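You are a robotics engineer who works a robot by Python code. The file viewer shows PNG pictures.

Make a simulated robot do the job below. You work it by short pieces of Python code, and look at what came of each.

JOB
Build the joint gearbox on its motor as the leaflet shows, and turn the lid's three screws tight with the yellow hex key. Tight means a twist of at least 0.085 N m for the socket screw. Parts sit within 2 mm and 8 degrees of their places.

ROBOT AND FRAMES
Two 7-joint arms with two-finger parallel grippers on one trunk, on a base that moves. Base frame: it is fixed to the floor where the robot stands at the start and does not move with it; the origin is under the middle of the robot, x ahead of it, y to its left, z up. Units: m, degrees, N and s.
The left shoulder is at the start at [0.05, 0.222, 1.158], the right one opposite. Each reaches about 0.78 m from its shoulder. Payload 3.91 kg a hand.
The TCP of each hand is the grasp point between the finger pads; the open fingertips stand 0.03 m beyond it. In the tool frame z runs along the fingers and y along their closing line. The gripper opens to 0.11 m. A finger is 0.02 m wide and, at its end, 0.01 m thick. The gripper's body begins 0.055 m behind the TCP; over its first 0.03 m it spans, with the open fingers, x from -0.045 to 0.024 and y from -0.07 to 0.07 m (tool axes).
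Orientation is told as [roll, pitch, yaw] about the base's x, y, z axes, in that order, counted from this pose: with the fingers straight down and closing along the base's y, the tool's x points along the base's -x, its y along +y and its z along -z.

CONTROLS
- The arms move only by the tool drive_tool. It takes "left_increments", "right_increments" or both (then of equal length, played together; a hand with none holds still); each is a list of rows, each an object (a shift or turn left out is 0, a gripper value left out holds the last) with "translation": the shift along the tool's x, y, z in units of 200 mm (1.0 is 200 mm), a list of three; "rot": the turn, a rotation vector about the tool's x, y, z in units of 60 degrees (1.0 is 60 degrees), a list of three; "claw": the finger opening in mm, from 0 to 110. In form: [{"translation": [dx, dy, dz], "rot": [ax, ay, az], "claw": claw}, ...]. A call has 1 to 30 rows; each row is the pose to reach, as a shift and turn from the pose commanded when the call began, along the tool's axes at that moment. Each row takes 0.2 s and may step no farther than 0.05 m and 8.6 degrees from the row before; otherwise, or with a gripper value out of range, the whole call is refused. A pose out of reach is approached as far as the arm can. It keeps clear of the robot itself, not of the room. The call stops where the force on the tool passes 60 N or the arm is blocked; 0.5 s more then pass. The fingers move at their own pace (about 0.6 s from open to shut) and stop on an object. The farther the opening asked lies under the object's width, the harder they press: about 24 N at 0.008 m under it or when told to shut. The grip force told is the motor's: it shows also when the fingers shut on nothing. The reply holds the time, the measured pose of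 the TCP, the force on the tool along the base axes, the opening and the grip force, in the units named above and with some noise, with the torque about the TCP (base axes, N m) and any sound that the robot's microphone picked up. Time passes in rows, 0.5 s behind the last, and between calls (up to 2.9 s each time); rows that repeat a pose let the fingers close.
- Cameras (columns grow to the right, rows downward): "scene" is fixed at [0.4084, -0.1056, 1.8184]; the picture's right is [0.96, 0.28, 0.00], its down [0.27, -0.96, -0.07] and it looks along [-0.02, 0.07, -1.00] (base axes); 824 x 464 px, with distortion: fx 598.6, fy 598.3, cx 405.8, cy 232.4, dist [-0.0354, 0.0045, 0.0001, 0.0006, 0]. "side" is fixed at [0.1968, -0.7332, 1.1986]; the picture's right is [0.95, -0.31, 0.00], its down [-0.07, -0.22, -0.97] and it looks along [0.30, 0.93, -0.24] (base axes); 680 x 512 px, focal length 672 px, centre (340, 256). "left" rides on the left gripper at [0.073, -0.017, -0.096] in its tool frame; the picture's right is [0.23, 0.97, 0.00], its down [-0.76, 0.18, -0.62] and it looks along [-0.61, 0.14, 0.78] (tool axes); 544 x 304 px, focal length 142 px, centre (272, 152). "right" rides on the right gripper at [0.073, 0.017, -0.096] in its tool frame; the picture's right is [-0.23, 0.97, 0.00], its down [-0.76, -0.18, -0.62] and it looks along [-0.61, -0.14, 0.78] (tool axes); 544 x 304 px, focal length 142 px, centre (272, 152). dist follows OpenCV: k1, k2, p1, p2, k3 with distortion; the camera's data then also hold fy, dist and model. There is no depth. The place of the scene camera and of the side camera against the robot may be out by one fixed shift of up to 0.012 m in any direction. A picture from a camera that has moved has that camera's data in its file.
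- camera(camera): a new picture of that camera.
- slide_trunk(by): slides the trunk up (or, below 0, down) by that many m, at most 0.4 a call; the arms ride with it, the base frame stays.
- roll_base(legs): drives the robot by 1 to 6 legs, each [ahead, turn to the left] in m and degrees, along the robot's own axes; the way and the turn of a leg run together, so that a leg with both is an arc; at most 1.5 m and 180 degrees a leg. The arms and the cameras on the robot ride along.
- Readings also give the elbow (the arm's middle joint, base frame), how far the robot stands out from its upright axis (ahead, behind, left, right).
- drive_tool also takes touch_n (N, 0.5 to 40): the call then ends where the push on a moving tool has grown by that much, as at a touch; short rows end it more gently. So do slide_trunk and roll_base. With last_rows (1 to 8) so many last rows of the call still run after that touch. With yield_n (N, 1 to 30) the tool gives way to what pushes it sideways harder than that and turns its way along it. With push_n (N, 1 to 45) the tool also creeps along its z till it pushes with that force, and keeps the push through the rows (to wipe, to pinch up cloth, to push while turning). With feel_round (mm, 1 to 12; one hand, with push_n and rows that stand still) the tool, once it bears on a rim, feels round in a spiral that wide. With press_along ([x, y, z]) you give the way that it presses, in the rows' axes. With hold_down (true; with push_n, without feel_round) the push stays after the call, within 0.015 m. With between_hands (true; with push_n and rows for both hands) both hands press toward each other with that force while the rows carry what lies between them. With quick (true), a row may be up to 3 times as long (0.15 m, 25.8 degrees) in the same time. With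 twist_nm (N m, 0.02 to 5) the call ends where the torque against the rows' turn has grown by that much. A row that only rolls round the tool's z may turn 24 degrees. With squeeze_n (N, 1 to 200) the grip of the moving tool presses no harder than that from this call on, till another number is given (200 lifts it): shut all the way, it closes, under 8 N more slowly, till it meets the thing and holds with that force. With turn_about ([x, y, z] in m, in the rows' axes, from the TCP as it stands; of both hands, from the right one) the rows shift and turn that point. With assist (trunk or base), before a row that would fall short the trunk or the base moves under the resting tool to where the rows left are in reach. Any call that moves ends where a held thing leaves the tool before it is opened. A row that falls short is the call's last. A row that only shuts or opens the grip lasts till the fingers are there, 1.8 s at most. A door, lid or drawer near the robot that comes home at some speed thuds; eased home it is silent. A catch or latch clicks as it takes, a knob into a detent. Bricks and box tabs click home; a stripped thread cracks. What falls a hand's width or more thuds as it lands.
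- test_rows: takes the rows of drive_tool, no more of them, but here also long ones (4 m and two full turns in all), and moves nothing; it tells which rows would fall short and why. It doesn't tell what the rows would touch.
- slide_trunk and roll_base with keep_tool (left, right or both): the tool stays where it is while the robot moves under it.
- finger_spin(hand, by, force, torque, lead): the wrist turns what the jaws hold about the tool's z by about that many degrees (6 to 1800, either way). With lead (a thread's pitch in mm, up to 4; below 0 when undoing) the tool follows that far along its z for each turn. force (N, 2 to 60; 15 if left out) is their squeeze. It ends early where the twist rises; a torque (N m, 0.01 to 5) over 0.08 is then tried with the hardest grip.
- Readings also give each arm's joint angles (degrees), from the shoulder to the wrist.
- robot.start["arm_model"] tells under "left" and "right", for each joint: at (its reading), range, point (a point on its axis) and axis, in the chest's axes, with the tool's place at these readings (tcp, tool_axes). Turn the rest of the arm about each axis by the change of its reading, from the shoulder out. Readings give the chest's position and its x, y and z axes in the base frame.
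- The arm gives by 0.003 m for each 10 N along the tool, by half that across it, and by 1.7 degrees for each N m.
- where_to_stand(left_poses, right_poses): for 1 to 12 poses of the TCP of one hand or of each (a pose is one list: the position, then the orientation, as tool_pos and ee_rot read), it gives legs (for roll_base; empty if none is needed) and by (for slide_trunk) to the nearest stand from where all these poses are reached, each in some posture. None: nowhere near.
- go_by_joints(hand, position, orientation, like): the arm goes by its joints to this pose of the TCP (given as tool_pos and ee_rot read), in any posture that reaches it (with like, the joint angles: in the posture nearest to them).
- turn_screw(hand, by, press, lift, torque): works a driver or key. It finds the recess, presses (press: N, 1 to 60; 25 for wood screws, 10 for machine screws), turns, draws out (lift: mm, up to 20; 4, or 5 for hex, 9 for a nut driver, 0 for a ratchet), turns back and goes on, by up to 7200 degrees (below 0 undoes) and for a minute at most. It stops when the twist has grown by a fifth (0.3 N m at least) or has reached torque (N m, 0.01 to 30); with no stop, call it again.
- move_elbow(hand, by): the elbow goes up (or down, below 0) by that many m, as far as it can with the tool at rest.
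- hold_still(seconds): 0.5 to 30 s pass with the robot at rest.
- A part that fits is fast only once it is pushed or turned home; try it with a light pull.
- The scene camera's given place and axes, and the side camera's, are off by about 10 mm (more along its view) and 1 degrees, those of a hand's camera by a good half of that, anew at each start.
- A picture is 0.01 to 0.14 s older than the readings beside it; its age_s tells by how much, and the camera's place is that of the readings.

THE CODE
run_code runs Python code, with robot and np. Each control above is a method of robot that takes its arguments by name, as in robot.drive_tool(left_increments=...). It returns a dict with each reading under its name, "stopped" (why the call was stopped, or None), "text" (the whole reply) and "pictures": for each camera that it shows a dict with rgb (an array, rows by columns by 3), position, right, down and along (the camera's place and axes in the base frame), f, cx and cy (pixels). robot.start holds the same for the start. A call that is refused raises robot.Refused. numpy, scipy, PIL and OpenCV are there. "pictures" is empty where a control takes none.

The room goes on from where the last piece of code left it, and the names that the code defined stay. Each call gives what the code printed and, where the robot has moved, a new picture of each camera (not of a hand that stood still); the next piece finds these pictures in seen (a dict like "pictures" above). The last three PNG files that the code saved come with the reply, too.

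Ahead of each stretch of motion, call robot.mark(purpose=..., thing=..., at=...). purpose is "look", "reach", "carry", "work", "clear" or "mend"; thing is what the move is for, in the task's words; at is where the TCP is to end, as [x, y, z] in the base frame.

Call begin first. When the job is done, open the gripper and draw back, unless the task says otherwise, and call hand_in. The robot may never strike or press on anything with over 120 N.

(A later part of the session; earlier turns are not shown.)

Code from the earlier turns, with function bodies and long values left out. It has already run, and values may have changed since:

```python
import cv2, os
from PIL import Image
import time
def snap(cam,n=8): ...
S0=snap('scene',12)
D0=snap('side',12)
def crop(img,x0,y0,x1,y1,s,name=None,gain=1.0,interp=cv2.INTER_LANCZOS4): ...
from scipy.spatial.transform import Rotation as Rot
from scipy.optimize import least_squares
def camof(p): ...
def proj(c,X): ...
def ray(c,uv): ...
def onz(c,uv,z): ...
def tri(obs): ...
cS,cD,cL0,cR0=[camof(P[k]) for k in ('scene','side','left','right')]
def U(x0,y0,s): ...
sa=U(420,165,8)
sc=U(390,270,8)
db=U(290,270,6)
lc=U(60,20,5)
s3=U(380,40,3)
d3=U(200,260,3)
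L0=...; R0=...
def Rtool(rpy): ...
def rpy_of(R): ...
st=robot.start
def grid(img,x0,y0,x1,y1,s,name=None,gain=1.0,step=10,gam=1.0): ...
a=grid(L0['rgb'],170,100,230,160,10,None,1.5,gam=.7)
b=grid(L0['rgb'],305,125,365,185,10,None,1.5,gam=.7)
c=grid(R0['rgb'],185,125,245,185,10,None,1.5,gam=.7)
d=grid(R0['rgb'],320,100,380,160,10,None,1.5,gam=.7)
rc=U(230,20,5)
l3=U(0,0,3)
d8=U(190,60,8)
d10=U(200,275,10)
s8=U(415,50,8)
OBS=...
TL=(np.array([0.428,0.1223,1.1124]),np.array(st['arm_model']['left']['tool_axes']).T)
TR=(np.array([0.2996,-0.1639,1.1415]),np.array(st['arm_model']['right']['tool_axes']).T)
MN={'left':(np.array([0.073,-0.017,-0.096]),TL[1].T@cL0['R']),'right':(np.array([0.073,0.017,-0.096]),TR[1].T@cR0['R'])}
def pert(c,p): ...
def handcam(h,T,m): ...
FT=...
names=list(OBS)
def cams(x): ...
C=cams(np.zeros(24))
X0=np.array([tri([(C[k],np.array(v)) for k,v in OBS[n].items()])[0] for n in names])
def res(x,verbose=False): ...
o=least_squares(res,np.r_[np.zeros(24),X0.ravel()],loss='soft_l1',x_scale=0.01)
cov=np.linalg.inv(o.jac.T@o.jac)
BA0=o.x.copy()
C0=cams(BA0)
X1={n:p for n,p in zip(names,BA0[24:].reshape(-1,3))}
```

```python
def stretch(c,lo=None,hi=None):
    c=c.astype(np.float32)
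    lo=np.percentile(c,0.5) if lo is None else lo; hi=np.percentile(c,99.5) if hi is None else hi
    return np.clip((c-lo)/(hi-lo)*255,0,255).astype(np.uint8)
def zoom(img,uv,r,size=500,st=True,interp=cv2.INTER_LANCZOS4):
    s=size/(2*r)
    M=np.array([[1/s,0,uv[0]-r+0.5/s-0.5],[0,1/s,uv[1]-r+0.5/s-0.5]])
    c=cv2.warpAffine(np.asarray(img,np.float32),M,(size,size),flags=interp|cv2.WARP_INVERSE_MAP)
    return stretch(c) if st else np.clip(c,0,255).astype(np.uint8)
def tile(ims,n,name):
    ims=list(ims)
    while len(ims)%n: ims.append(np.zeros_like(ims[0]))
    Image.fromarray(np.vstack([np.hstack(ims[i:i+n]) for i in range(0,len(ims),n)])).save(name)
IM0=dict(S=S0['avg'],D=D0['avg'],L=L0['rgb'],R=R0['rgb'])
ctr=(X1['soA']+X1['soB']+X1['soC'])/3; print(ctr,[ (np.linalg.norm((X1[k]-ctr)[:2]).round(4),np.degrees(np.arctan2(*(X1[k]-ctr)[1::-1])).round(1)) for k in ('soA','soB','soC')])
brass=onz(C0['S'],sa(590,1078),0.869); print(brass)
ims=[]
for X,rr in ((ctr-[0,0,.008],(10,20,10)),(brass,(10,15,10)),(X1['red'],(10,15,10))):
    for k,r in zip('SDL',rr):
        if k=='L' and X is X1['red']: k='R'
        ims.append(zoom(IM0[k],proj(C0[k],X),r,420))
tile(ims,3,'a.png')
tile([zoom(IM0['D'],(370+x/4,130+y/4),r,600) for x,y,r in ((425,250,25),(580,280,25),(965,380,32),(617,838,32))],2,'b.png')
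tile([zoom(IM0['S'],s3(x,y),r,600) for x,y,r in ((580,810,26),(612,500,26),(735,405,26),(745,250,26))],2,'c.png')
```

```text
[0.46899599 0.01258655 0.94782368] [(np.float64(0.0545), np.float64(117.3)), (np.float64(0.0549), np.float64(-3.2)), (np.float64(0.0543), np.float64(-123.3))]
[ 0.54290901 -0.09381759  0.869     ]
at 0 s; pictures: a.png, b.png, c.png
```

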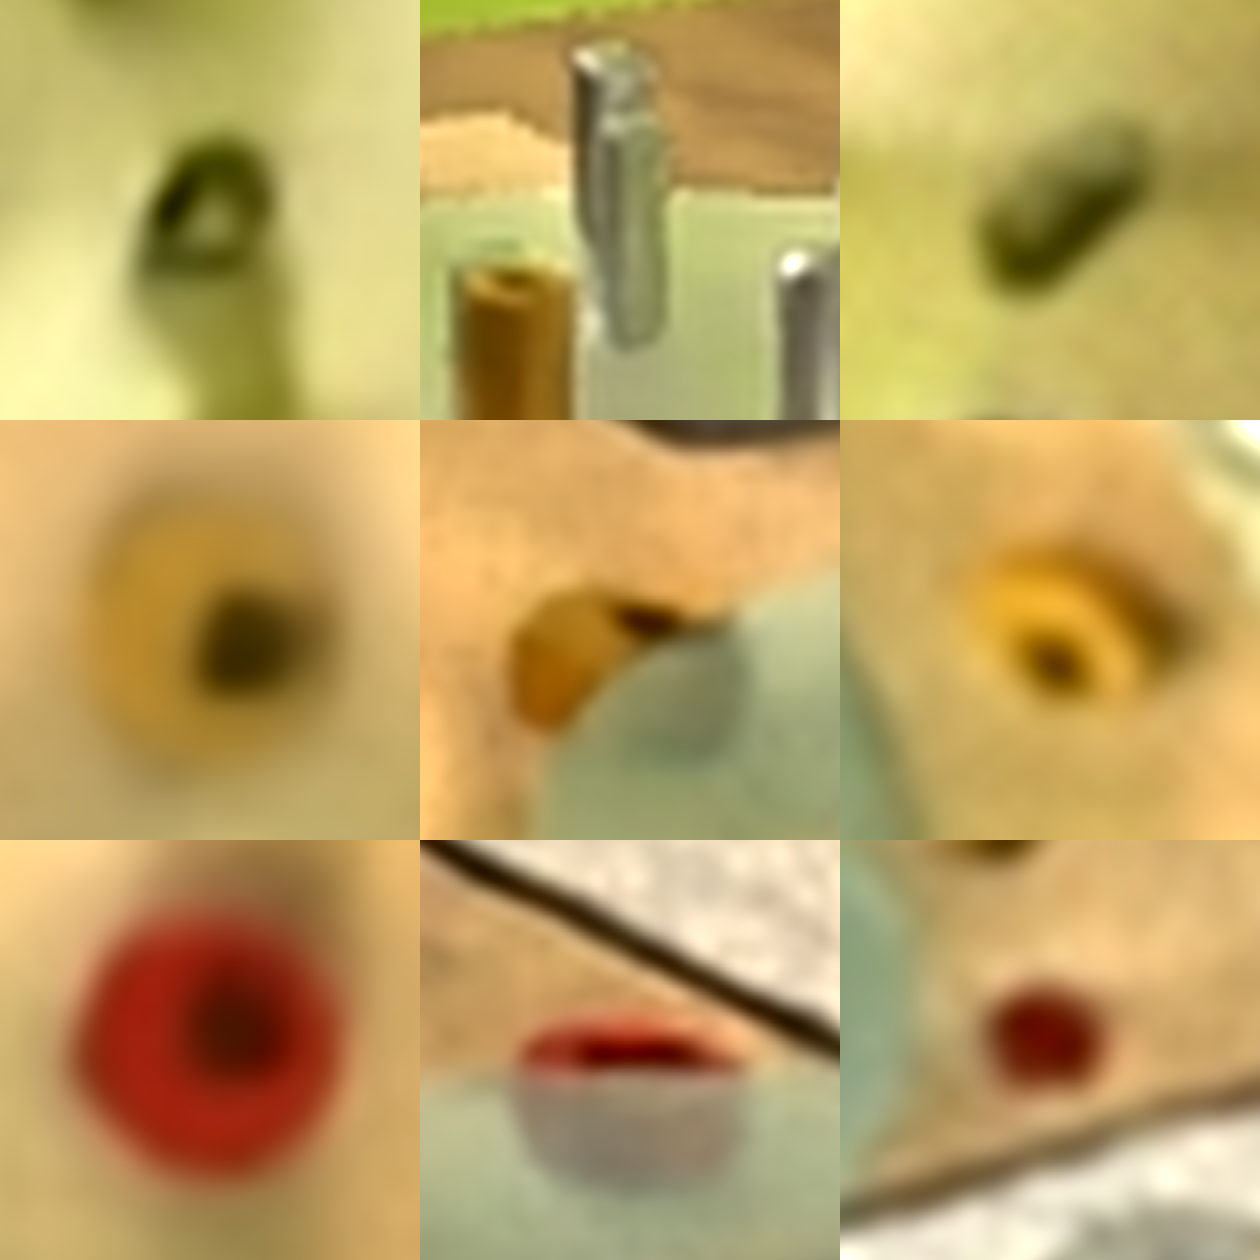

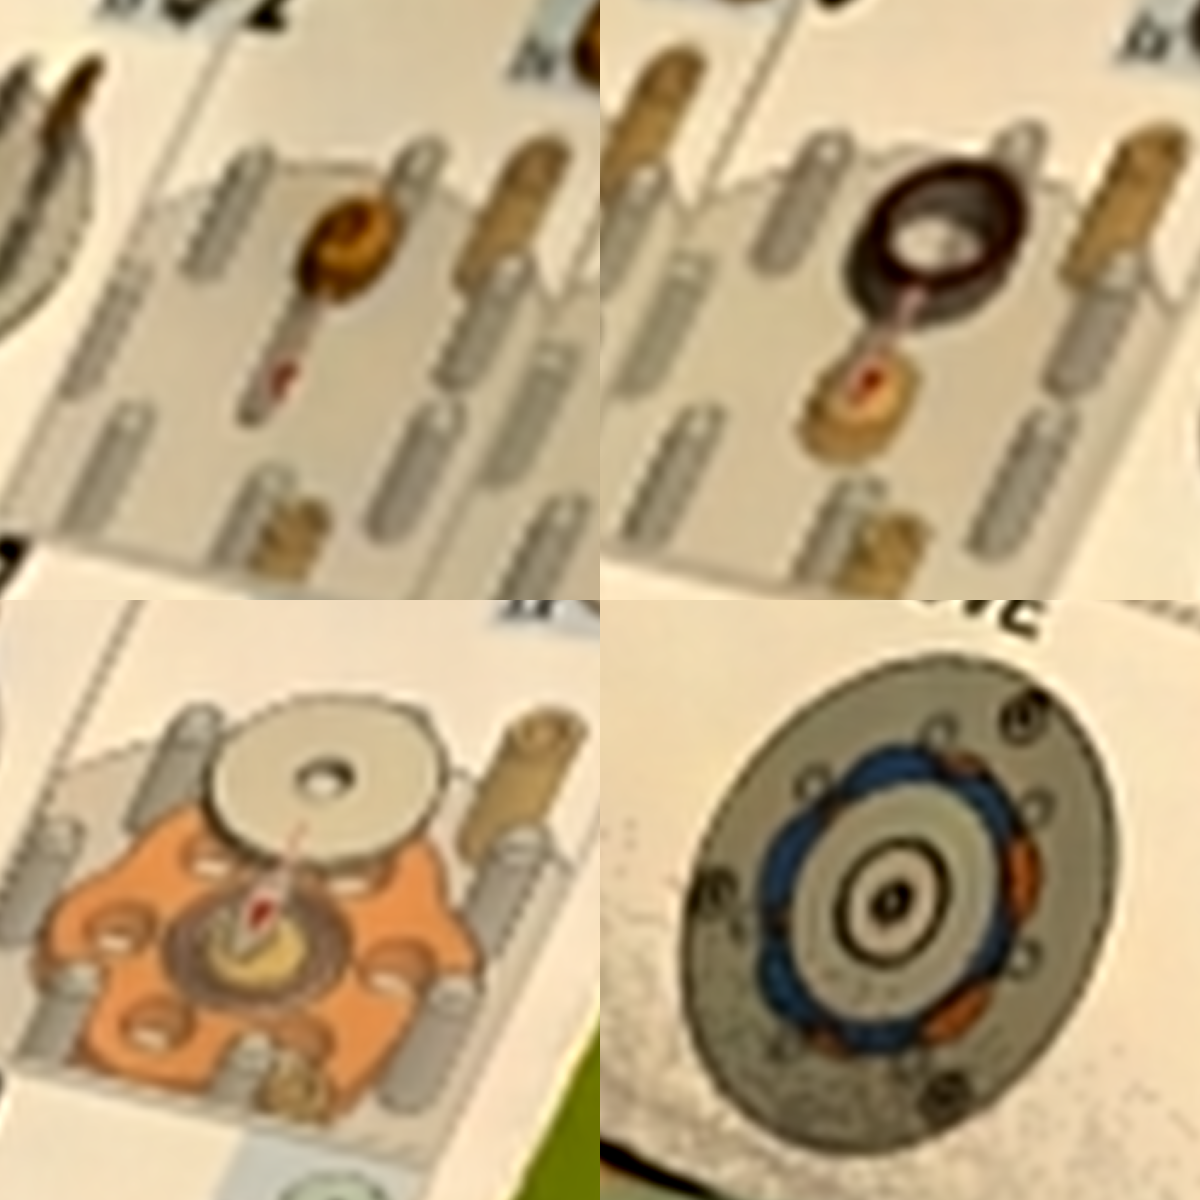

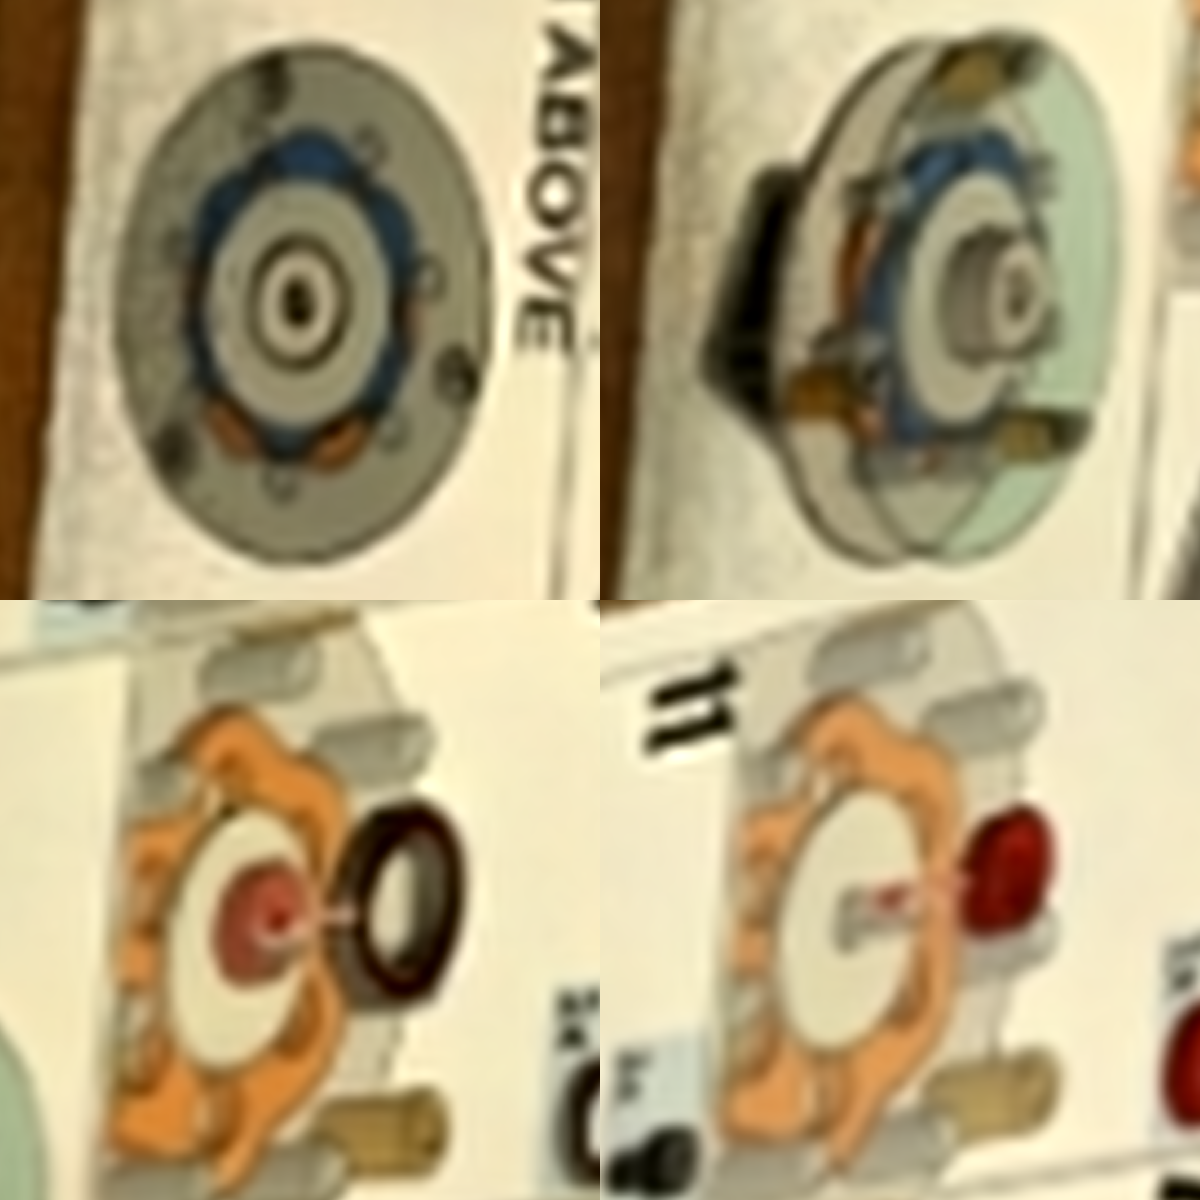

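```python
lib=r'''
import numpy as np, cv2
from scipy.spatial.transform import Rotation as Rot
from scipy.optimize import least_squares
from scipy.ndimage import map_coordinates, gaussian_filter1d
rad=np.radians
def dirv(a): return np.array([np.cos(rad(a)),np.sin(rad(a))])
def circ(x,y,z,r,n=72,a0=0,a1=360):
    a=rad(np.linspace(a0,a1,n,endpoint=(a1-a0)%360!=0))
    P=np.stack([x+r*np.cos(a),y+r*np.sin(a),np.full(n,z)],-1); T=np.stack([-np.sin(a),np.cos(a),0*a],-1)
    return P,T
def seg(a,b,n=20,m=0.05):
    a=np.array(a,float);b=np.array(b,float);s=np.linspace(m,1-m,n)[:,None]
    return a+(b-a)*s,np.tile((b-a)/np.linalg.norm(b-a),(n,1))
def cyc2d(R,rp,e,n=120,N=7):
    t=np.linspace(0,2*np.pi,n,endpoint=False)
    x=R*np.cos(t)-e*np.cos(N*t); y=R*np.sin(t)-e*np.sin(N*t)
    dx=-R*np.sin(t)+e*N*np.sin(N*t); dy=R*np.cos(t)-e*N*np.cos(N*t); L=np.hypot(dx,dy)
    P=np.stack([x-rp*dy/L,y+rp*dx/L],-1); T=np.stack([dx/L,dy/L],-1)
    return P,T   # trough at angle 0
def rot2(a): c,s=np.cos(rad(a)),np.sin(rad(a)); return np.array([[c,-s],[s,c]])
def cyc(x,y,z,th,R,rp,e,n=120):
    P,T=cyc2d(R,rp,e,n); P=P@rot2(th).T+[x,y]; T=T@rot2(th).T
    return np.c_[P,np.full(n,z)],np.c_[T,np.zeros(n)]
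def sil(c,x,y,r,z0,z1,side,n=10):
    v=c['t'][:2]-[x,y]; d=np.linalg.norm(v); a=np.arctan2(v[1],v[0])+side*np.arccos(min(r/d,1))
    p=np.array([x+r*np.cos(a),y+r*np.sin(a)])
    return seg([*p,z0],[*p,z1],n,0.1)
def occ_cyl(o,P,cy,eps=0.0004):
    x,y,r,z0,z1=cy[:5]; d=P-o; L=np.linalg.norm(d,axis=1)
    ox,oy=o[0]-x,o[1]-y; a=d[:,0]**2+d[:,1]**2+1e-12; b=ox*d[:,0]+oy*d[:,1]; cc=ox*ox+oy*oy-r*r
    D=b*b-a*cc; ok=D>0; s=np.sqrt(np.maximum(D,0)); t0=(-b-s)/a; t1=(-b+s)/a
    ta=(z0-o[2])/d[:,2]; tb=(z1-o[2])/d[:,2]
    lo=np.maximum(np.maximum(t0,np.minimum(ta,tb)),0); hi=np.minimum(np.minimum(t1,np.maximum(ta,tb)),1-eps/L)
    return ok&(hi>lo)
def occ_box(o,P,bx,eps=0.0004):
    t,R,lo3,hi3=bx[:4]; oo=(o-t)@R; d=(P-o)@R; d=np.where(np.abs(d)<1e-9,1e-9,d)
    ta=(np.array(lo3)-oo)/d; tb=(np.array(hi3)-oo)/d
    lo=np.maximum(np.minimum(ta,tb).max(1),0); hi=np.minimum(np.maximum(ta,tb).min(1),1-eps/np.linalg.norm(d,axis=1))
    return hi>lo
def grip_boxes(T,w,m=0.0,body=True):
    t,R=T; B=[]
    for s in (1,-1):
        for (th,z0,z1,hx) in ((.010,.002,.030,.010),(.019,-.046,.002,.011),(.021,-.056,-.046,.013)):
            ys=sorted([s*(w/2-m),s*(w/2+th+m)]); B.append((t,R,[-hx-m,ys[0],z0],[hx+m,ys[1],z1+m]))
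    if body: B.append((t,R,[-.045-m,-.07-m,-.25],[.024+m,.07+m,-.055+m]))
    return B
'''
open('lib1.py','w').write(lib); exec(lib)
ko={'kFL':dict(S=sa(925,620),D=db(845,105)),'kFR':dict(S=sa(1010,628),D=db(890,93)),'kNR':dict(S=sa(975,1038),D=db(1112,180),R=rc(466,785)),'kNL':dict(S=sa(888,1032),D=db(1058,200)),
'kbase':dict(D=db(967,358),R=rc(511,718)),
'pin0':dict(S=sa(390,643),D=db(484,195),L=lc(630,402)),'pin1':dict(S=sa(584,575),D=db(583,145)),'pin2':dict(S=sa(650,385),D=db(523,97),L=lc(792,510)),'pin3':dict(S=sa(540,212),D=db(366,78),L=lc(856,458)),'pin5':dict(S=sa(194,333),D=db(176,150),L=lc(745,290)),'shaft':dict(S=sa(417,412),D=db(374,113),L=lc(742,412))}
for n,o_ in ko.items():
    X,e=tri([(C0[k],np.array(v)) for k,v in o_.items()]); print(n,X.round(4),e, np.linalg.norm((X-ctr)[:2]).round(4), np.degrees(np.arctan2(*(X-ctr)[1::-1])).round(1))
```

```text
kFL [0.5691 0.0015 0.9471] [array([0.8, 0.7]), array([-1.2,  0.1])] 0.1007 -6.3
kFR [0.5829 0.005  0.9476] [array([0.1, 0.1]), array([-0.1,  0. ])] 0.1141 -3.8
kNR [ 0.5951 -0.0681  0.9471] [array([-0.9, -0.2]), array([0.2, 1.3]), array([0.3, 0.7])] 0.1497 -32.6
kNL [ 0.5811 -0.0714  0.9471] [array([-0., -0.]), array([ 0., -0.])] 0.1401 -36.9
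kbase [ 0.5878 -0.027   0.8995] [array([ 0.8, -0.9]), array([-0.1, -0.5])] 0.1252 -18.4
pin0 [ 0.4763 -0.0289  0.9454] [array([ 0.4, -0.1]), array([-0.8,  0.5]), array([-0.4,  0.3])] 0.0421 -80.1
pin1 [ 0.5065 -0.0077  0.9472] [array([0.3, 0.2]), array([-0.4,  0. ])] 0.0427 -28.4
pin2 [0.508  0.0299 0.946 ] [array([-0.1, -0.3]), array([-0.6,  0.6]), array([-0.3,  0.6])] 0.0427 23.9
pin3 [0.4803 0.0544 0.946 ] [array([-0.,  0.]), array([-1.3,  0.7]), array([-0.3,  0.9])] 0.0433 74.9
pin5 [0.4265 0.0154 0.947 ] [array([ 0.5, -0.1]), array([-0.5,  0.2]), array([-0.3, -0.1])] 0.0426 176.3
shaft [0.4685 0.0131 0.9509] [array([ 0.2, -0.7]), array([-0.5,  0.7]), array([-0.7,  0.3])] 0.0007 134.3
at 0 s; pictures: none, as the robot has not moved
```

```python
lib2=r'''
def W_cyls(W,S):
    # occluders: (x,y,r,z0,z1,name)
    C=[(W['gx'],W['gy'],W['Rp'],W['zp']-W['tp'],W['zp'],'plate'),(W['gx'],W['gy'],.045,W['zb'],W['zp']-W['tp'],'motor'),(W['gx'],W['gy'],W['rsh'],W['zp'],W['zsh'],'shaft')]
    for k in range(7):
        p=dirv(W['gth']+k*360/7)*W['Rr']; C.append((W['gx']+p[0],W['gy']+p[1],W['rpin'],W['zp'],W['zpin'],'pin%d'%k))
    for k in range(3):
        p=dirv(W['gth']+W['sth']+k*120)*W['Rs']; C.append((W['gx']+p[0],W['gy']+p[1],W['rs'],W['zp'],W['zs'],'so%d'%k))
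    for n,pre in S.items():
        if pre is None: continue
        x,y,z=W[pre+'x'],W[pre+'y'],W[pre+'z']
        if n=='lid': C.append((x,y,W['Rl'],z-W['tl'],z,n))
        if n=='hub': C+= [(x,y,W['Rf'],z-W['hb']-W['tf'],z-W['hb'],'hubf'),(x,y,W['Rb'],z-W['hb'],z,'hubb')]
        if n in('brg1','brg2'): C.append((x,y,W['Rbo'],z-W['tb'],z,n))
        if n in('brass','red'): C.append((x,y,W['Rc'],z-W['tc'],z,n))
        if n=='washer': C.append((x,y,W['Rw'],z-W['tw'],z,n))
        if n in('orange','blue'): C.append((x,y,W['Rr']-W['rpd']-0.001,z-W['td'],z,n))
    return C
def W_boxes(W,S):
    B=[]
    Rz=lambda a:Rot.from_euler('z',a,degrees=True).as_matrix()
    B.append((np.array([W['kbx'],W['kby'],0]),Rz(W['bth']),[-.013,-.013,W['zb']],[.013,.013,.9],'keyblock'))
    if S.get('key'): B.append((np.array([W['kx'],W['ky'],0]),Rz(W['kth']),[-.008,-.039,W['kz']-.017],[.008,.039,W['kz']],'key'))
    return B
def front(c,x,y,z,r,n=36,half=80,back=False):
    v=c['t'][:2]-[x,y]; return circ(x,y,z,r,n,*(np.array([-half,half])+c['_az'](x,y)+(180 if back else 0)))
def feats(W,S,c,only=None):
    # name -> (P,T,owner)
    F={}
    def az(x,y): v=c['t0'][:2]-[x,y]; return round(np.degrees(np.arctan2(v[1],v[0])))
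    def el(x,y,z): v=c['t0']-[x,y,z]; return np.degrees(np.arctan2(v[2],np.hypot(v[0],v[1])))
    def add(n,f,o):
        if only is None or n in only: F[n]=(*f(),o)
    def cyl(n,x,y,r,z0,z1,N,o=None,sides=True,top=True,bot=True):
        o=o or n
        if top: add(n+'_t',lambda:circ(x,y,z1,r,N),o)
        if bot: add(n+'_b',lambda:circ(x,y,z0,r,N),o)
        if sides:
            for s in(1,-1): add(n+'_s%d'%s,lambda:sil(c,x,y,r,z0,z1,s,8),o)
    b=np.array([W['bx'],W['by']]); Rb=rot2(W['bth'])
    cs=[np.r_[b+Rb@[sx*W['bw'],sy*W['bl']],W['zb']] for sx,sy in((-1,-1),(1,-1),(1,1),(-1,1))]
    for i,nn in enumerate((50,110,50,110)): add('board%d'%i,lambda:seg(cs[i],cs[(i+1)%4],nn,.02),'board')
    for i,nn in enumerate((50,110,50,110)): add('boardb%d'%i,lambda:seg(cs[i]-[0,0,W['tbo']],cs[(i+1)%4]-[0,0,W['tbo']],nn,.02),'boardb')
    gx,gy=W['gx'],W['gy']
    cyl('plate',gx,gy,W['Rp'],W['zp']-W['tp'],W['zp'],150,sides=False)
    for k in range(7):
        p=dirv(W['gth']+k*360/7)*W['Rr']; cyl('pin%d'%k,gx+p[0],gy+p[1],W['rpin'],W['zp'],W['zpin']-.002,14,top=False)
    for k in range(3):
        p=dirv(W['gth']+W['sth']+k*120)*W['Rs']; cyl('so%d'%k,gx+p[0],gy+p[1],W['rs'],W['zp'],W['zs'],20)
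        add('soh%d'%k,lambda:circ(gx+p[0],gy+p[1],W['zs'],W['rsoh'],12),'so%d'%k)
    for n,pre in S.items():
        if pre is None or n=='key': continue
        x,y,z=W[pre+'x'],W[pre+'y'],W[pre+'z']
        if n=='lid':
            cyl(n,x,y,W['Rl'],z-W['tl'],z,150,sides=False); add('lid_h',lambda:circ(x,y,z-W['tl']/2,W['rl'],40),n)
        if n=='hub':
            cyl('hubf',x,y,W['Rf'],z-W['hb']-W['tf'],z-W['hb'],80,sides=False); cyl('hubb',x,y,W['Rb'],z-W['hb'],z,40); add('hub_h',lambda:circ(x,y,z,W['rhh'],14),'hubb')
        if n in('brg1','brg2'):
            cyl(n,x,y,W['Rbo'],z-W['tb'],z,44,sides=False); add(n+'_h',lambda:circ(x,y,z,W['Rbi'],30),n)
        if n in('brass','red'): cyl(n,x,y,W['Rc'],z-W['tc'],z,30,sides=False)
        if n=='washer':
            cyl(n,x,y,W['Rw'],z-W['tw'],z,60,sides=False)
        if n in('orange','blue'):
            th=W[pre+'th']
            add(n+'_t',lambda:cyc(x,y,z,th,W['Rr'],W['rpd'],W['e']),n); add(n+'_b',lambda:cyc(x,y,z-W['td'],th,W['Rr'],W['rpd'],W['e']),n)
            add(n+'_h',lambda:circ(x,y,z,W['rdb'],44),n)
            for k in range(6):
                p=dirv(th+k*60+(30 if n=='orange' else 0))*W['Rh']; add(n+'_k%d'%k,lambda:circ(x+p[0],y+p[1],z,W['rdh'],16),n)
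    return F
def visible(c,name,f,cyls,boxes):
    P,T,own=f; o=c['t']; vis=np.ones(len(P),bool)
    Nrm=np.cross(T,[0,0,1.]); facing=((o-P)*Nrm).sum(1)/np.linalg.norm(o-P,axis=1)
    if name.endswith('_b') or name.startswith('boardb'): vis&=facing>0.12
    for cy in cyls:
        if cy[5]==own: continue
        vis&=~occ_cyl(o,P,(cy[0],cy[1],cy[2]+.0012,cy[3],cy[4]+(.001 if cy[4]>P[:,2].max()+.003 else -.0006)),eps=.002)
    for b in boxes: vis&=~occ_box(o,P,b)
    q=(P-o)@c['R']; vis&=q[:,2]>.02
    return vis,facing
def draw(img,c,W,S,boxes,box,s,gain=1.2,pts=None,extra=()):
    x0,y0,x1,y1=box; out=np.ascontiguousarray(np.clip(cv2.resize(np.asarray(img,np.float32)[y0:y1,x0:x1],None,fx=s,fy=s,interpolation=cv2.INTER_CUBIC)*gain,0,255).astype(np.uint8))
    c=dict(c);c['t0']=c['t']
    if W is not None:
        cy=W_cyls(W,S); bx=W_boxes(W,S)+list(boxes)
        for n,f in feats(W,S,c).items():
            v,_=visible(c,n,f,cy,bx)
            for u in (proj(c,f[0][v])-[x0,y0])*s-.5:
                if np.all(np.abs(u)<5000): cv2.circle(out,tuple(np.round(u*16).astype(int).tolist()),20,(0,255,255),-1,cv2.LINE_AA,4)
    for Pn in extra:
        for u in (proj(c,Pn)-[x0,y0])*s-.5:
            if np.all(np.abs(u)<5000): cv2.circle(out,tuple(np.round(u*16).astype(int).tolist()),22,(0,255,0),-1,cv2.LINE_AA,4)
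    if pts is not None:
        for u in (pts-[x0,y0])*s-.5: cv2.circle(out,tuple(np.round(u*16).astype(int).tolist()),22,(255,0,255),-1,cv2.LINE_AA,4)
    return out
'''
open('lib2.py','w').write(lib2); exec(lib2)
W=dict(bx=.489,by=.0158,bth=10.2,bw=.1135,bl=.277,zb=.861,tbo=.011,gx=.469,gy=.0128,gth=-80,Rp=.0625,zp=.9215,tp=.005,Rr=.0425,rpin=.004,zpin=.947,Rs=.0546,sth=77.14,rs=.006,zs=.9478,rsoh=.003,rsh=.0035,zsh=.950,
 Rl=.063,tl=.004,rl=.0152,Rf=.030,tf=.004,Rb=.0135,hb=.020,rhh=.004,Rbo=.016,Rbi=.010,tb=.007,Rc=.010,tc=.008,Rw=.021,tw=.002,rpd=.004,e=.0025,td=.008,rdb=.016,Rh=.024,rdh=.0055,
 kbx=.581,kby=-.033,kx=.582,ky=-.033,kz=.947,kth=10)
for n,p in dict(lid=X1['lid']+[0,0,.002],hub=X1['hubtop'],brg1=X1['brg1'],brg2=X1['brg2'],brass=brass,red=X1['red'],washer=X1['washer'],orange=X1['orange'],blue=X1['blue']).items():
    W[n+'0x'],W[n+'0y'],W[n+'0z']=p
for n,pp,c in (('blue',[s8(570,905),s8(690,870),s8(718,752)],C0['S']),('orange',[lc(1317,235),lc(1370,255),lc(1370,320),lc(1317,360),lc(1267,343),lc(1262,282)],C0['L'])):
    q=onz(c,np.array(pp),W[n+'0z'])[:,:2]-[W[n+'0x'],W[n+'0y']]; print(n,np.linalg.norm(q,axis=1).round(4),np.degrees(np.arctan2(q[:,1],q[:,0])).round(1))
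    a=np.degrees(np.angle(np.exp(6j*np.arctan2(q[:,1],q[:,0])).mean()))/6
    W[n+'0th']=a-(30 if n=='orange' else 0)
ST0={n:n+'0' for n in 'lid hub brg1 brg2 brass red washer orange blue'.split()}; ST0['key']='k'
GB0=grip_boxes(TL,.11,.002)+grip_boxes(TR,.11,.002)
Image.fromarray(draw(IM0['S'],C0['S'],W,ST0,GB0,(385,90,565,410),5)).save('a.png')
Image.fromarray(draw(IM0['D'],C0['D'],W,ST0,GB0,(200,270,610,500),4)).save('b.png')
Image.fromarray(draw(IM0['L'],C0['L'],W,ST0,GB0,(60,20,360,160),5)).save('c.png')
```

```text
blue [0.0252 0.0253 0.0252] [-86.8 -27.1  31.7]
orange [0.0248 0.0245 0.0253 0.0245 0.0249 0.0258] [-153.9  147.2   85.7   25.   -34.5  -93.2]
at 0 s; pictures: a.png, b.png, c.png
```

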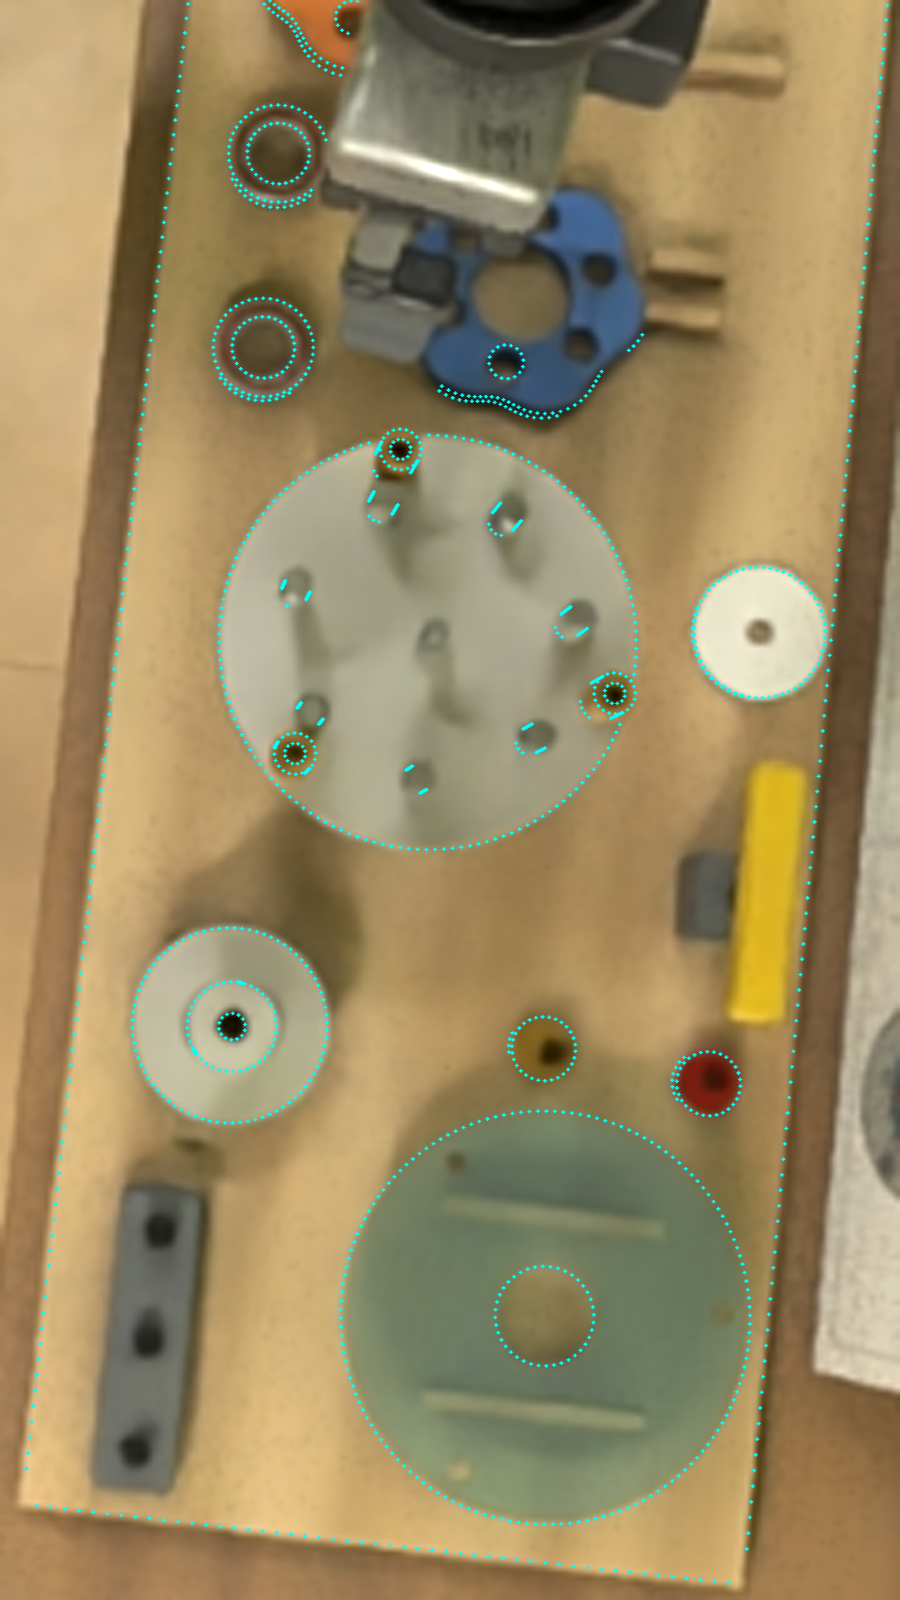

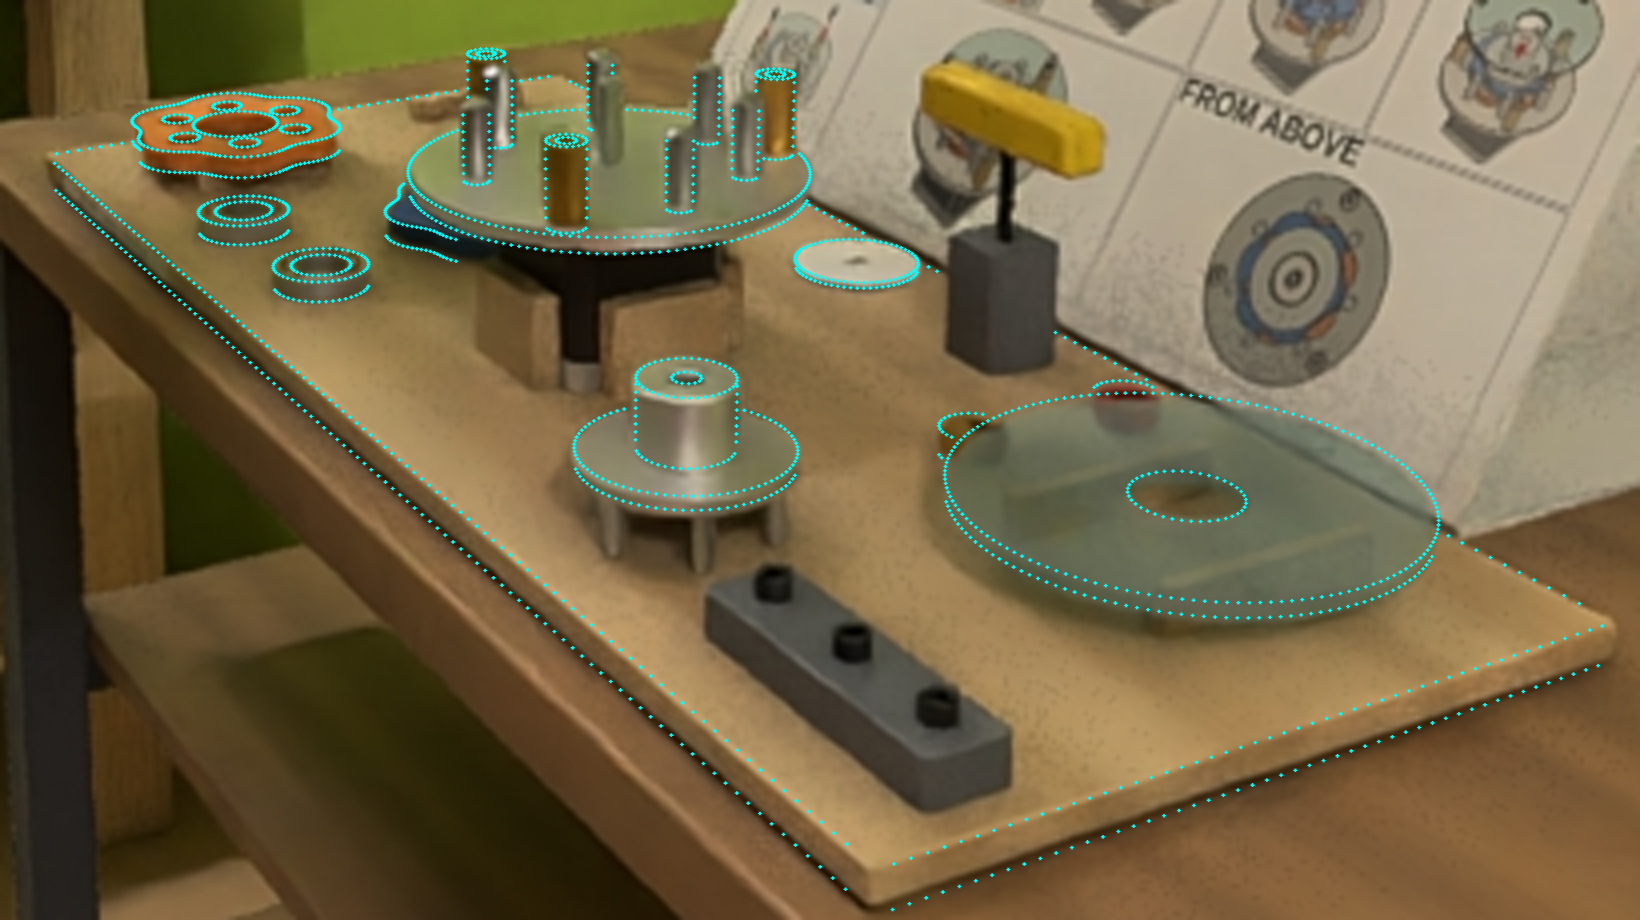

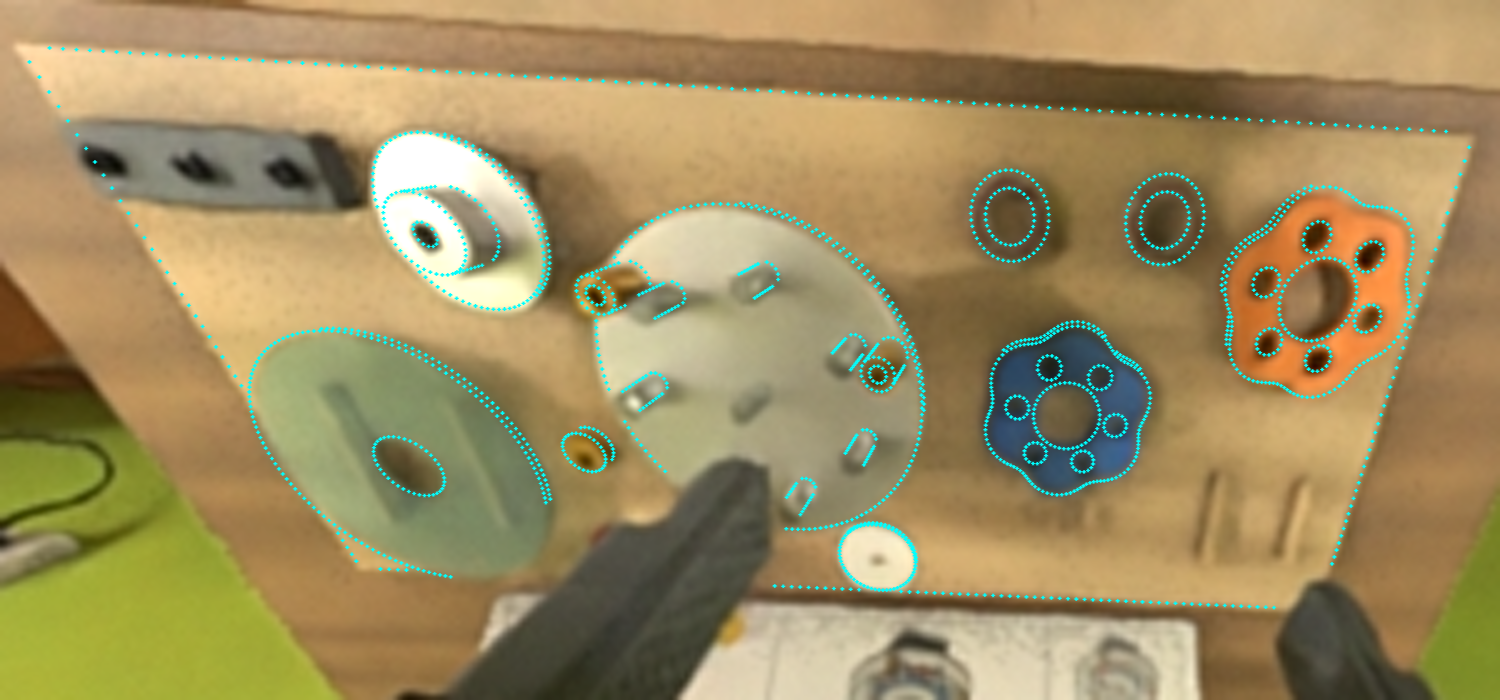

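```python
lib3=r'''
from scipy.sparse import lil_matrix
def vcam(V,G):
    k=V['kind']
    if k in 'SD':
        c=pert(cS if k=='S' else cD,np.array([G[k+'_%d'%i] for i in range(6)]))
        c['fx']=c['fx']*(1+G[k+'_f']);c['fy']=c['fy']*(1+G[k+'_f'])
    else:
        c=handcam(k,vT(V,G),np.array([G[k+'_%d'%i] for i in range(6)]))
        c['fx']=c['fx']*(1+G[k+'_f']);c['fy']=c['fy']*(1+G[k+'_f'])
    c['t0']=c['t']; return c
def vT(V,G,h=None):
    h=h or V['kind']; pid=V['pose'][h]; T=POSE[pid]['T']
    d=np.array([G.get(pid+'_%d'%i,0.) for i in range(6)])
    return (T[0]+d[:3],Rot.from_rotvec(d[3:]).as_matrix()@T[1])
def vboxes(V,G,m=.0015):
    B=[]
    for h,pid in V['pose'].items():
        T=vT(V,G,h); b=grip_boxes(T,POSE[pid]['w'],m)
        if h!=V['kind']:
            b.append((T[0],T[1],[.02,-.045,-.16],[.10,.045,-.07])); b.append((T[0],T[1],[-.06,-.075,-.27],[.06,.075,-.09]))
            el=POSE[pid].get('elbow')
            if el is not None:
                wr=T[0]-T[1][:,2]*.19; d=el-wr; L=np.linalg.norm(d); x=d/L; y=np.cross([0,0,1],x); y/=np.linalg.norm(y)
                b.append((wr,np.c_[x,y,np.cross(x,y)],[-.05,-.06,-.06],[L+.06,.06,.06]))
        else: b[-1]=(T[0],T[1],[-.045,-.075,-.2],[.026,.075,-.053])
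        B+=b
    return B
def detect(img,uv,nrm,rs,sig=0.5):
    s=np.arange(-rs-1.5,rs+1.51,0.125); tg=np.stack([-nrm[:,1],nrm[:,0]],-1)
    prof=0
    for o in(-.5,0,.5):
        q=uv[:,None,:]+s[None,:,None]*nrm[:,None,:]+o*tg[:,None,:]-0.5
        prof=prof+cv2.remap(img,q[...,0].astype(np.float32),q[...,1].astype(np.float32),cv2.INTER_CUBIC,borderMode=cv2.BORDER_REPLICATE)/3
    g=gaussian_filter1d(prof,sig/.125,axis=1,order=1,mode='nearest')/.125
    lum=g.mean(2,keepdims=True); g=np.linalg.norm(lum+1.5*(g-lum),axis=2)
    pk=np.zeros_like(g,bool); pk[:,1:-1]=(g[:,1:-1]>g[:,:-2])&(g[:,1:-1]>=g[:,2:]); pk&=np.abs(s)<=rs
    sc=np.where(pk,g*np.exp(-.5*(s/(rs*.9))**2),0); i=np.clip(sc.argmax(1),1,len(s)-2); r=np.arange(len(uv))
    a,b,c_=g[r,i-1],g[r,i],g[r,i+1]; off=s[i]+.125*.5*(a-c_)/np.minimum(a-2*b+c_,-1e-6)
    return uv+off[:,None]*nrm, np.where(sc.max(1)>0,b,0)
def allfeats(V,G,c,only=None):
    F=feats(G,V['S'],c,only)
    for fn in V.get('xf',[]): F.update(fn(V,G,c,only))
    return F
def observe(V,G,rs=1.5,thr=7):
    c=vcam(V,G); F=allfeats(V,G,c); cy=W_cyls(G,V['S']); bx=W_boxes(G,V['S'])+vboxes(V,G)
    for fn in V.get('xo',[]): cy=cy+fn(V,G)
    img=np.asarray(V['img'],np.float32); H,Wd=img.shape[:2]; O={}
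    for n,f in F.items():
        if any(n.startswith(s) for s in V.get('skip',())+SKIP.get(V['kind'],())): continue
        v,facing=visible(c,n,f,cy,bx if not n.startswith('fin') else [])
        if not v.any(): continue
        uv=proj(c,f[0]); tg=proj(c,f[0]+1e-4*f[1])-uv; L=np.linalg.norm(tg,axis=1); tg/=np.maximum(L,1e-9)[:,None]; nr=np.stack([tg[:,1],-tg[:,0]],-1)
        v&=(uv[:,0]>3)&(uv[:,0]<Wd-3)&(uv[:,1]>3)&(uv[:,1]<H-3)
        w=np.ones(len(uv))
        mate=n[:-2]+('_b' if n.endswith('_t') else '_t') if n[-2:] in('_t','_b') else (n.replace('boardb','board') if n.startswith('boardb') else (n.replace('board','boardb') if n.startswith('board') else None))
        if mate in F:
            gap=np.abs(((proj(c,F[mate][0])-uv)*nr).sum(1)); istop=n.endswith('_t') or (n.startswith('board') and not n.startswith('boardb'))
            if istop: v&=~((facing>.12)&(gap<2.8)); w[(facing>.12)]*=.5
            else: w*=np.where(gap<2.8,.4,.6)
        if n.endswith('_h') or '_k' in n or n.startswith('soh'): w*=.5
        if n.startswith('board'): w*=.7
        if not v.any(): continue
        m,stg=detect(img,uv[v],nr[v],rs); ok=stg>thr; idx=np.where(v)[0][ok]
        ds=np.linalg.norm(np.diff(uv,axis=0),axis=1); ds=np.r_[ds,ds[-1]]
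        if len(idx)>=3: O[n]=(idx,m[ok],nr[v][ok],w[idx]*np.sqrt(np.minimum(ds[idx]/1.5,1))*np.minimum(stg[ok]/20,1)/.35)
    V['obs']=O; return sum(len(o[0]) for o in O.values())
def vres(V,G):
    c=vcam(V,G); O=V['obs']; F=allfeats(V,G,c,set(O)); r=[]
    for n,(idx,m,nr,w) in O.items(): r.append(((proj(c,F[n][0][idx])-m)*nr).sum(1)*w)
    for fn in V.get('pts',[]): r.append(fn(V,G,c))
    return np.concatenate(r) if r else np.zeros(0)
class Track(dict):
    def __init__(s,*a): dict.__init__(s,*a); s.used=set()
    def __getitem__(s,k): s.used.add(k); return dict.__getitem__(s,k)
    def get(s,k,d=None): s.used.add(k); return dict.get(s,k,d)
def isang(k): return k.endswith('th')
def solve(Vs,G,free,iters=3,rs=(2,1.5,1.2),extra=None,quiet=False):
    free=list(free)
    for it in range(iters):
        for V in Vs: observe(V,G,rs[min(it,len(rs)-1)])
        H=np.zeros((len(free),)*2); Js=[]
        for V in Vs:
            Gt=Track(G); r0=vres(V,Gt); cols=[i for i,k in enumerate(free) if k in Gt.used]; J=np.zeros((len(r0),len(cols)))
            for j,i in enumerate(cols):
                k=free[i]; h=1e-3 if isang(k) else 1e-6; G[k]+=h; J[:,j]=(vres(V,G)-r0)/h; G[k]-=h
            Js.append((r0,J,cols))
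        if extra:
            r0=extra(G); J=np.zeros((len(r0),len(free)))
            for i,k in enumerate(free):
                h=1e-3 if isang(k) else 1e-6; G[k]+=h; J[:,i]=(extra(G)-r0)/h; G[k]-=h
            Js.append((r0,J,list(range(len(free)))))
        mu=np.array([PRI[k][0] if k in PRI else G[k] for k in free]); sg=np.array([PRI[k][1] if k in PRI else (5 if isang(k) else .003) for k in free]); x0=np.array([G[k] for k in free]); dx=np.zeros(len(free))
        for inner in range(8):
            H=np.diag(1/sg**2); b=(x0-mu)/sg**2
            for r0,J,cols in Js:
                r=r0+J@dx[cols]; w=1/(1+(r/1.2)**2) if inner else 1/(1+(r/4)**2)
                H[np.ix_(cols,cols)]+=J.T@(J*w[:,None]); b[cols]+=J.T@(w*r0)
            dx=-np.linalg.solve(H,b)
        for k,d in zip(free,dx): G[k]+=d
        if not quiet: print('it',it,[(V['id'],len(r0),round(float(np.median(np.abs(r0+J@dx[cols]))),2)) for V,(r0,J,cols) in zip(Vs,Js) if len(r0)][-8:])
    return dict(zip(free,np.sqrt(np.diag(np.linalg.inv(H)))))
def show(V,G,box=None,s=5,gain=1.2,obs=False,extra=(),model=True,ctr=None,r=None):
    c=vcam(V,G)
    if ctr is not None:
        u=proj(c,np.array(ctr,float)); H,Wd=V['img'].shape[:2]; x0=int(np.clip(u[0]-r,0,Wd-2*r)); y0=int(np.clip(u[1]-r,0,H-2*r)); box=(x0,y0,x0+2*r,y0+2*r)
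    ex=list(extra)
    if model:
        for fn in V.get('xf',[]): ex+=[f[0] for f in fn(V,G,c,None).values()]
    return draw(V['img'],c,G if model else None,V['S'],vboxes(V,G),box,s,gain,np.concatenate([o[1] for o in V['obs'].values()]) if obs else None,ex)
def pr(G,sd,keys=None):
    print(' '.join(f"{k}={G[k]*(1 if isang(k) else 1000):.2f}({sd.get(k,0)*(1 if isang(k) else 1000):.2f})" for k in (keys or sd)))
'''
open('lib3.py','w').write(lib3); exec(lib3)
G=dict(W); G.update(Rh=.025,rpd=.005,Rbo=.015,rdb=.015,tbo=.010,rdh=.0052,rs=.0055)
PRI={}
for k,x,sg in (('S',BA0[0:6],(.012,.015)),('D',BA0[6:12],(.012,.015)),('left',BA0[12:18],(.005,.009)),('right',BA0[18:24],(.005,.009))):
    for i in range(6): G[k+'_%d'%i]=x[i]; PRI[k+'_%d'%i]=(0,sg[i//3])
    G[k+'_f']=0.; PRI[k+'_f']=(0,.004)
POSE={}
def addpose(pid,T,w,elbow=None,sg=(.0004,.001)):
    POSE[pid]=dict(T=T,w=w,elbow=None if elbow is None else np.array(elbow))
    for i in range(6): G[pid+'_%d'%i]=0.; PRI[pid+'_%d'%i]=(0,sg[i//3])
addpose('l0',TL,.11,st['left_elbow']); addpose('r0',TR,.11,st['right_elbow'])
SKIP={'S':('pin','so0_s','so1_s','so2_s','so0_b','so1_b','so2_b','hubb_s','hubb_b','boardb'),'D':('brass','red','soh','orange_k','hub_h','boardb','pin0_b','pin1_b','pin2_b','pin3_b','pin4_b','pin5_b','pin6_b'),'left':('boardb',),'right':('boardb',)}
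VIEWS=[dict(id=k+'0',kind=kk,img=IM0[k],S=ST0,pose=dict(left='l0',right='r0')) for k,kk in (('S','S'),('D','D'),('L','left'),('R','right'))]
def ftfun(k):
    def f(V,G,c):
        return np.concatenate([(proj(c,(lambda T:T[0]+T[1]@np.array(p))(vT(V,G,'left' if T_ is TL else 'right')))-np.array(uv))/.8 for kk,T_,p,uv in FT if kk==k])
    return f
for V,k in zip(VIEWS[1:],'DLR'): V['pts']=[ftfun(k)]
fixed={'tbo','zpin','rsh','zsh','kbx','kby','kx','ky','kz','kth','sth'}
free=[k for k in G if k not in fixed]
t0=time.time(); sd=solve(VIEWS,G,free,4); print(time.time()-t0); pr(G,sd)
Image.fromarray(show(VIEWS[0],G,(385,90,565,410),5,obs=True)).save('a.png')
Image.fromarray(show(VIEWS[1],G,(200,270,610,500),4,obs=True)).save('b.png')
```

```text
it 0 [('S0', 1017, 0.29), ('D0', 1464, 0.38), ('L0', 1659, 0.41), ('R0', 1294, 0.33)]
it 1 [('S0', 1015, 0.29), ('D0', 1446, 0.37), ('L0', 1640, 0.38), ('R0', 1259, 0.32)]
it 2 [('S0', 1004, 0.28), ('D0', 1409, 0.34), ('L0', 1602, 0.37), ('R0', 1236, 0.31)]
it 3 [('S0', 1007, 0.27), ('D0', 1411, 0.34), ('L0', 1597, 0.36), ('R0', 1235, 0.3)]
12.475684404373169
bx=488.40(0.48) by=15.85(0.50) bth=9.94(0.11) bw=113.88(0.24) bl=278.25(0.56) zb=861.52(0.60) gx=469.39(0.43) gy=12.69(0.43) gth=-80.19(0.12) Rp=62.46(0.13) zp=923.36(0.49) tp=5.61(0.15) Rr=42.71(0.11) rpin=4.76(0.05) Rs=54.90(0.14) rs=6.22(0.07) zs=947.67(0.46) rsoh=2.69(0.19) Rl=62.68(0.14) tl=3.53(0.17) rl=14.93(0.20) Rf=30.64(0.08) tf=4.33(0.19) Rb=13.85(0.08) hb=21.14(0.15) rhh=4.46(0.23) Rbo=14.26(0.08) Rbi=8.89(0.17) tb=9.35(0.22) Rc=9.73(0.11) tc=4.34(1.22) Rw=21.24(0.10) tw=0.76(0.34) rpd=5.55(0.10) e=2.21(0.08) td=7.30(0.17) rdb=15.52(0.16) Rh=25.49(0.17) rdh=5.15(0.11) lid0x=563.87(0.62) lid0y=-172.82(0.61) lid0z=880.19(0.57) hub0x=445.55(0.44) hub0y=-114.32(0.47) hub0z=905.97(0.52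) brg10x=396.00(0.47) brg10y=96.41(0.49) brg10z=870.14(0.57) brg20x=381.74(0.54) brg20y=156.88(0.59) brg20z=870.60(0.59) brass0x=543.24(0.59) brass0y=-94.31(0.57) brass0z=865.13(0.86) red0x=595.47(0.68) red0y=-89.60(0.58) red0z=866.88(1.21) washer0x=573.82(0.61) washer0y=52.91(0.55) washer0z=864.51(0.61) orange0x=395.31(0.62) orange0y=229.54(0.67) orange0z=878.61(0.57) blue0x=470.73(0.55) blue0y=137.95(0.55) blue0z=868.97(0.60) blue0th=-27.74(0.40) orange0th=-2.83(0.33) S_0=11.40(1.65) S_1=0.26(1.70) S_2=-1.27(3.74) S_3=6.71(1.74) S_4=20.95(1.83) S_5=6.80(1.85) S_f=0.34(3.74) D_0=3.87(1.40) D_1=-2.92(2.41) D_2=-10.86(0.90) D_3=-1.16(0.55) D_4=2.09(0.69) D_5=-13.12(1.80) D_f=-2.79(2.59) left_0=2.04(0.61) left_1=4.11(0.48) left_2=-2.01(0.64) left_3=4.09(1.34) left_4=0.65(1.55) left_5=6.11(2.04) left_f=-3.49(2.27) right_0=1.18(0.67) right_1=-0.99(0.54) right_2=0.81(0.70) right_3=-5.00(1.39) right_4=-11.22(1.60) right_5=4.24(2.05) right_f=-2.69(2.33) l0_0=-0.09(0.36) l0_1=-0.11(0.36) l0_2=-0.11(0.34) l0_3=-0.11(0.98) l0_4=0.05(0.99) l0_5=0.01(0.98) r0_0=0.06(0.37) r0_1=0.11(0.37) r0_2=0.13(0.34) r0_3=0.12(0.98) r0_4=-0.14(0.99) r0_5=-0.06(0.98)
at 0 s; pictures: a.png, b.png
```

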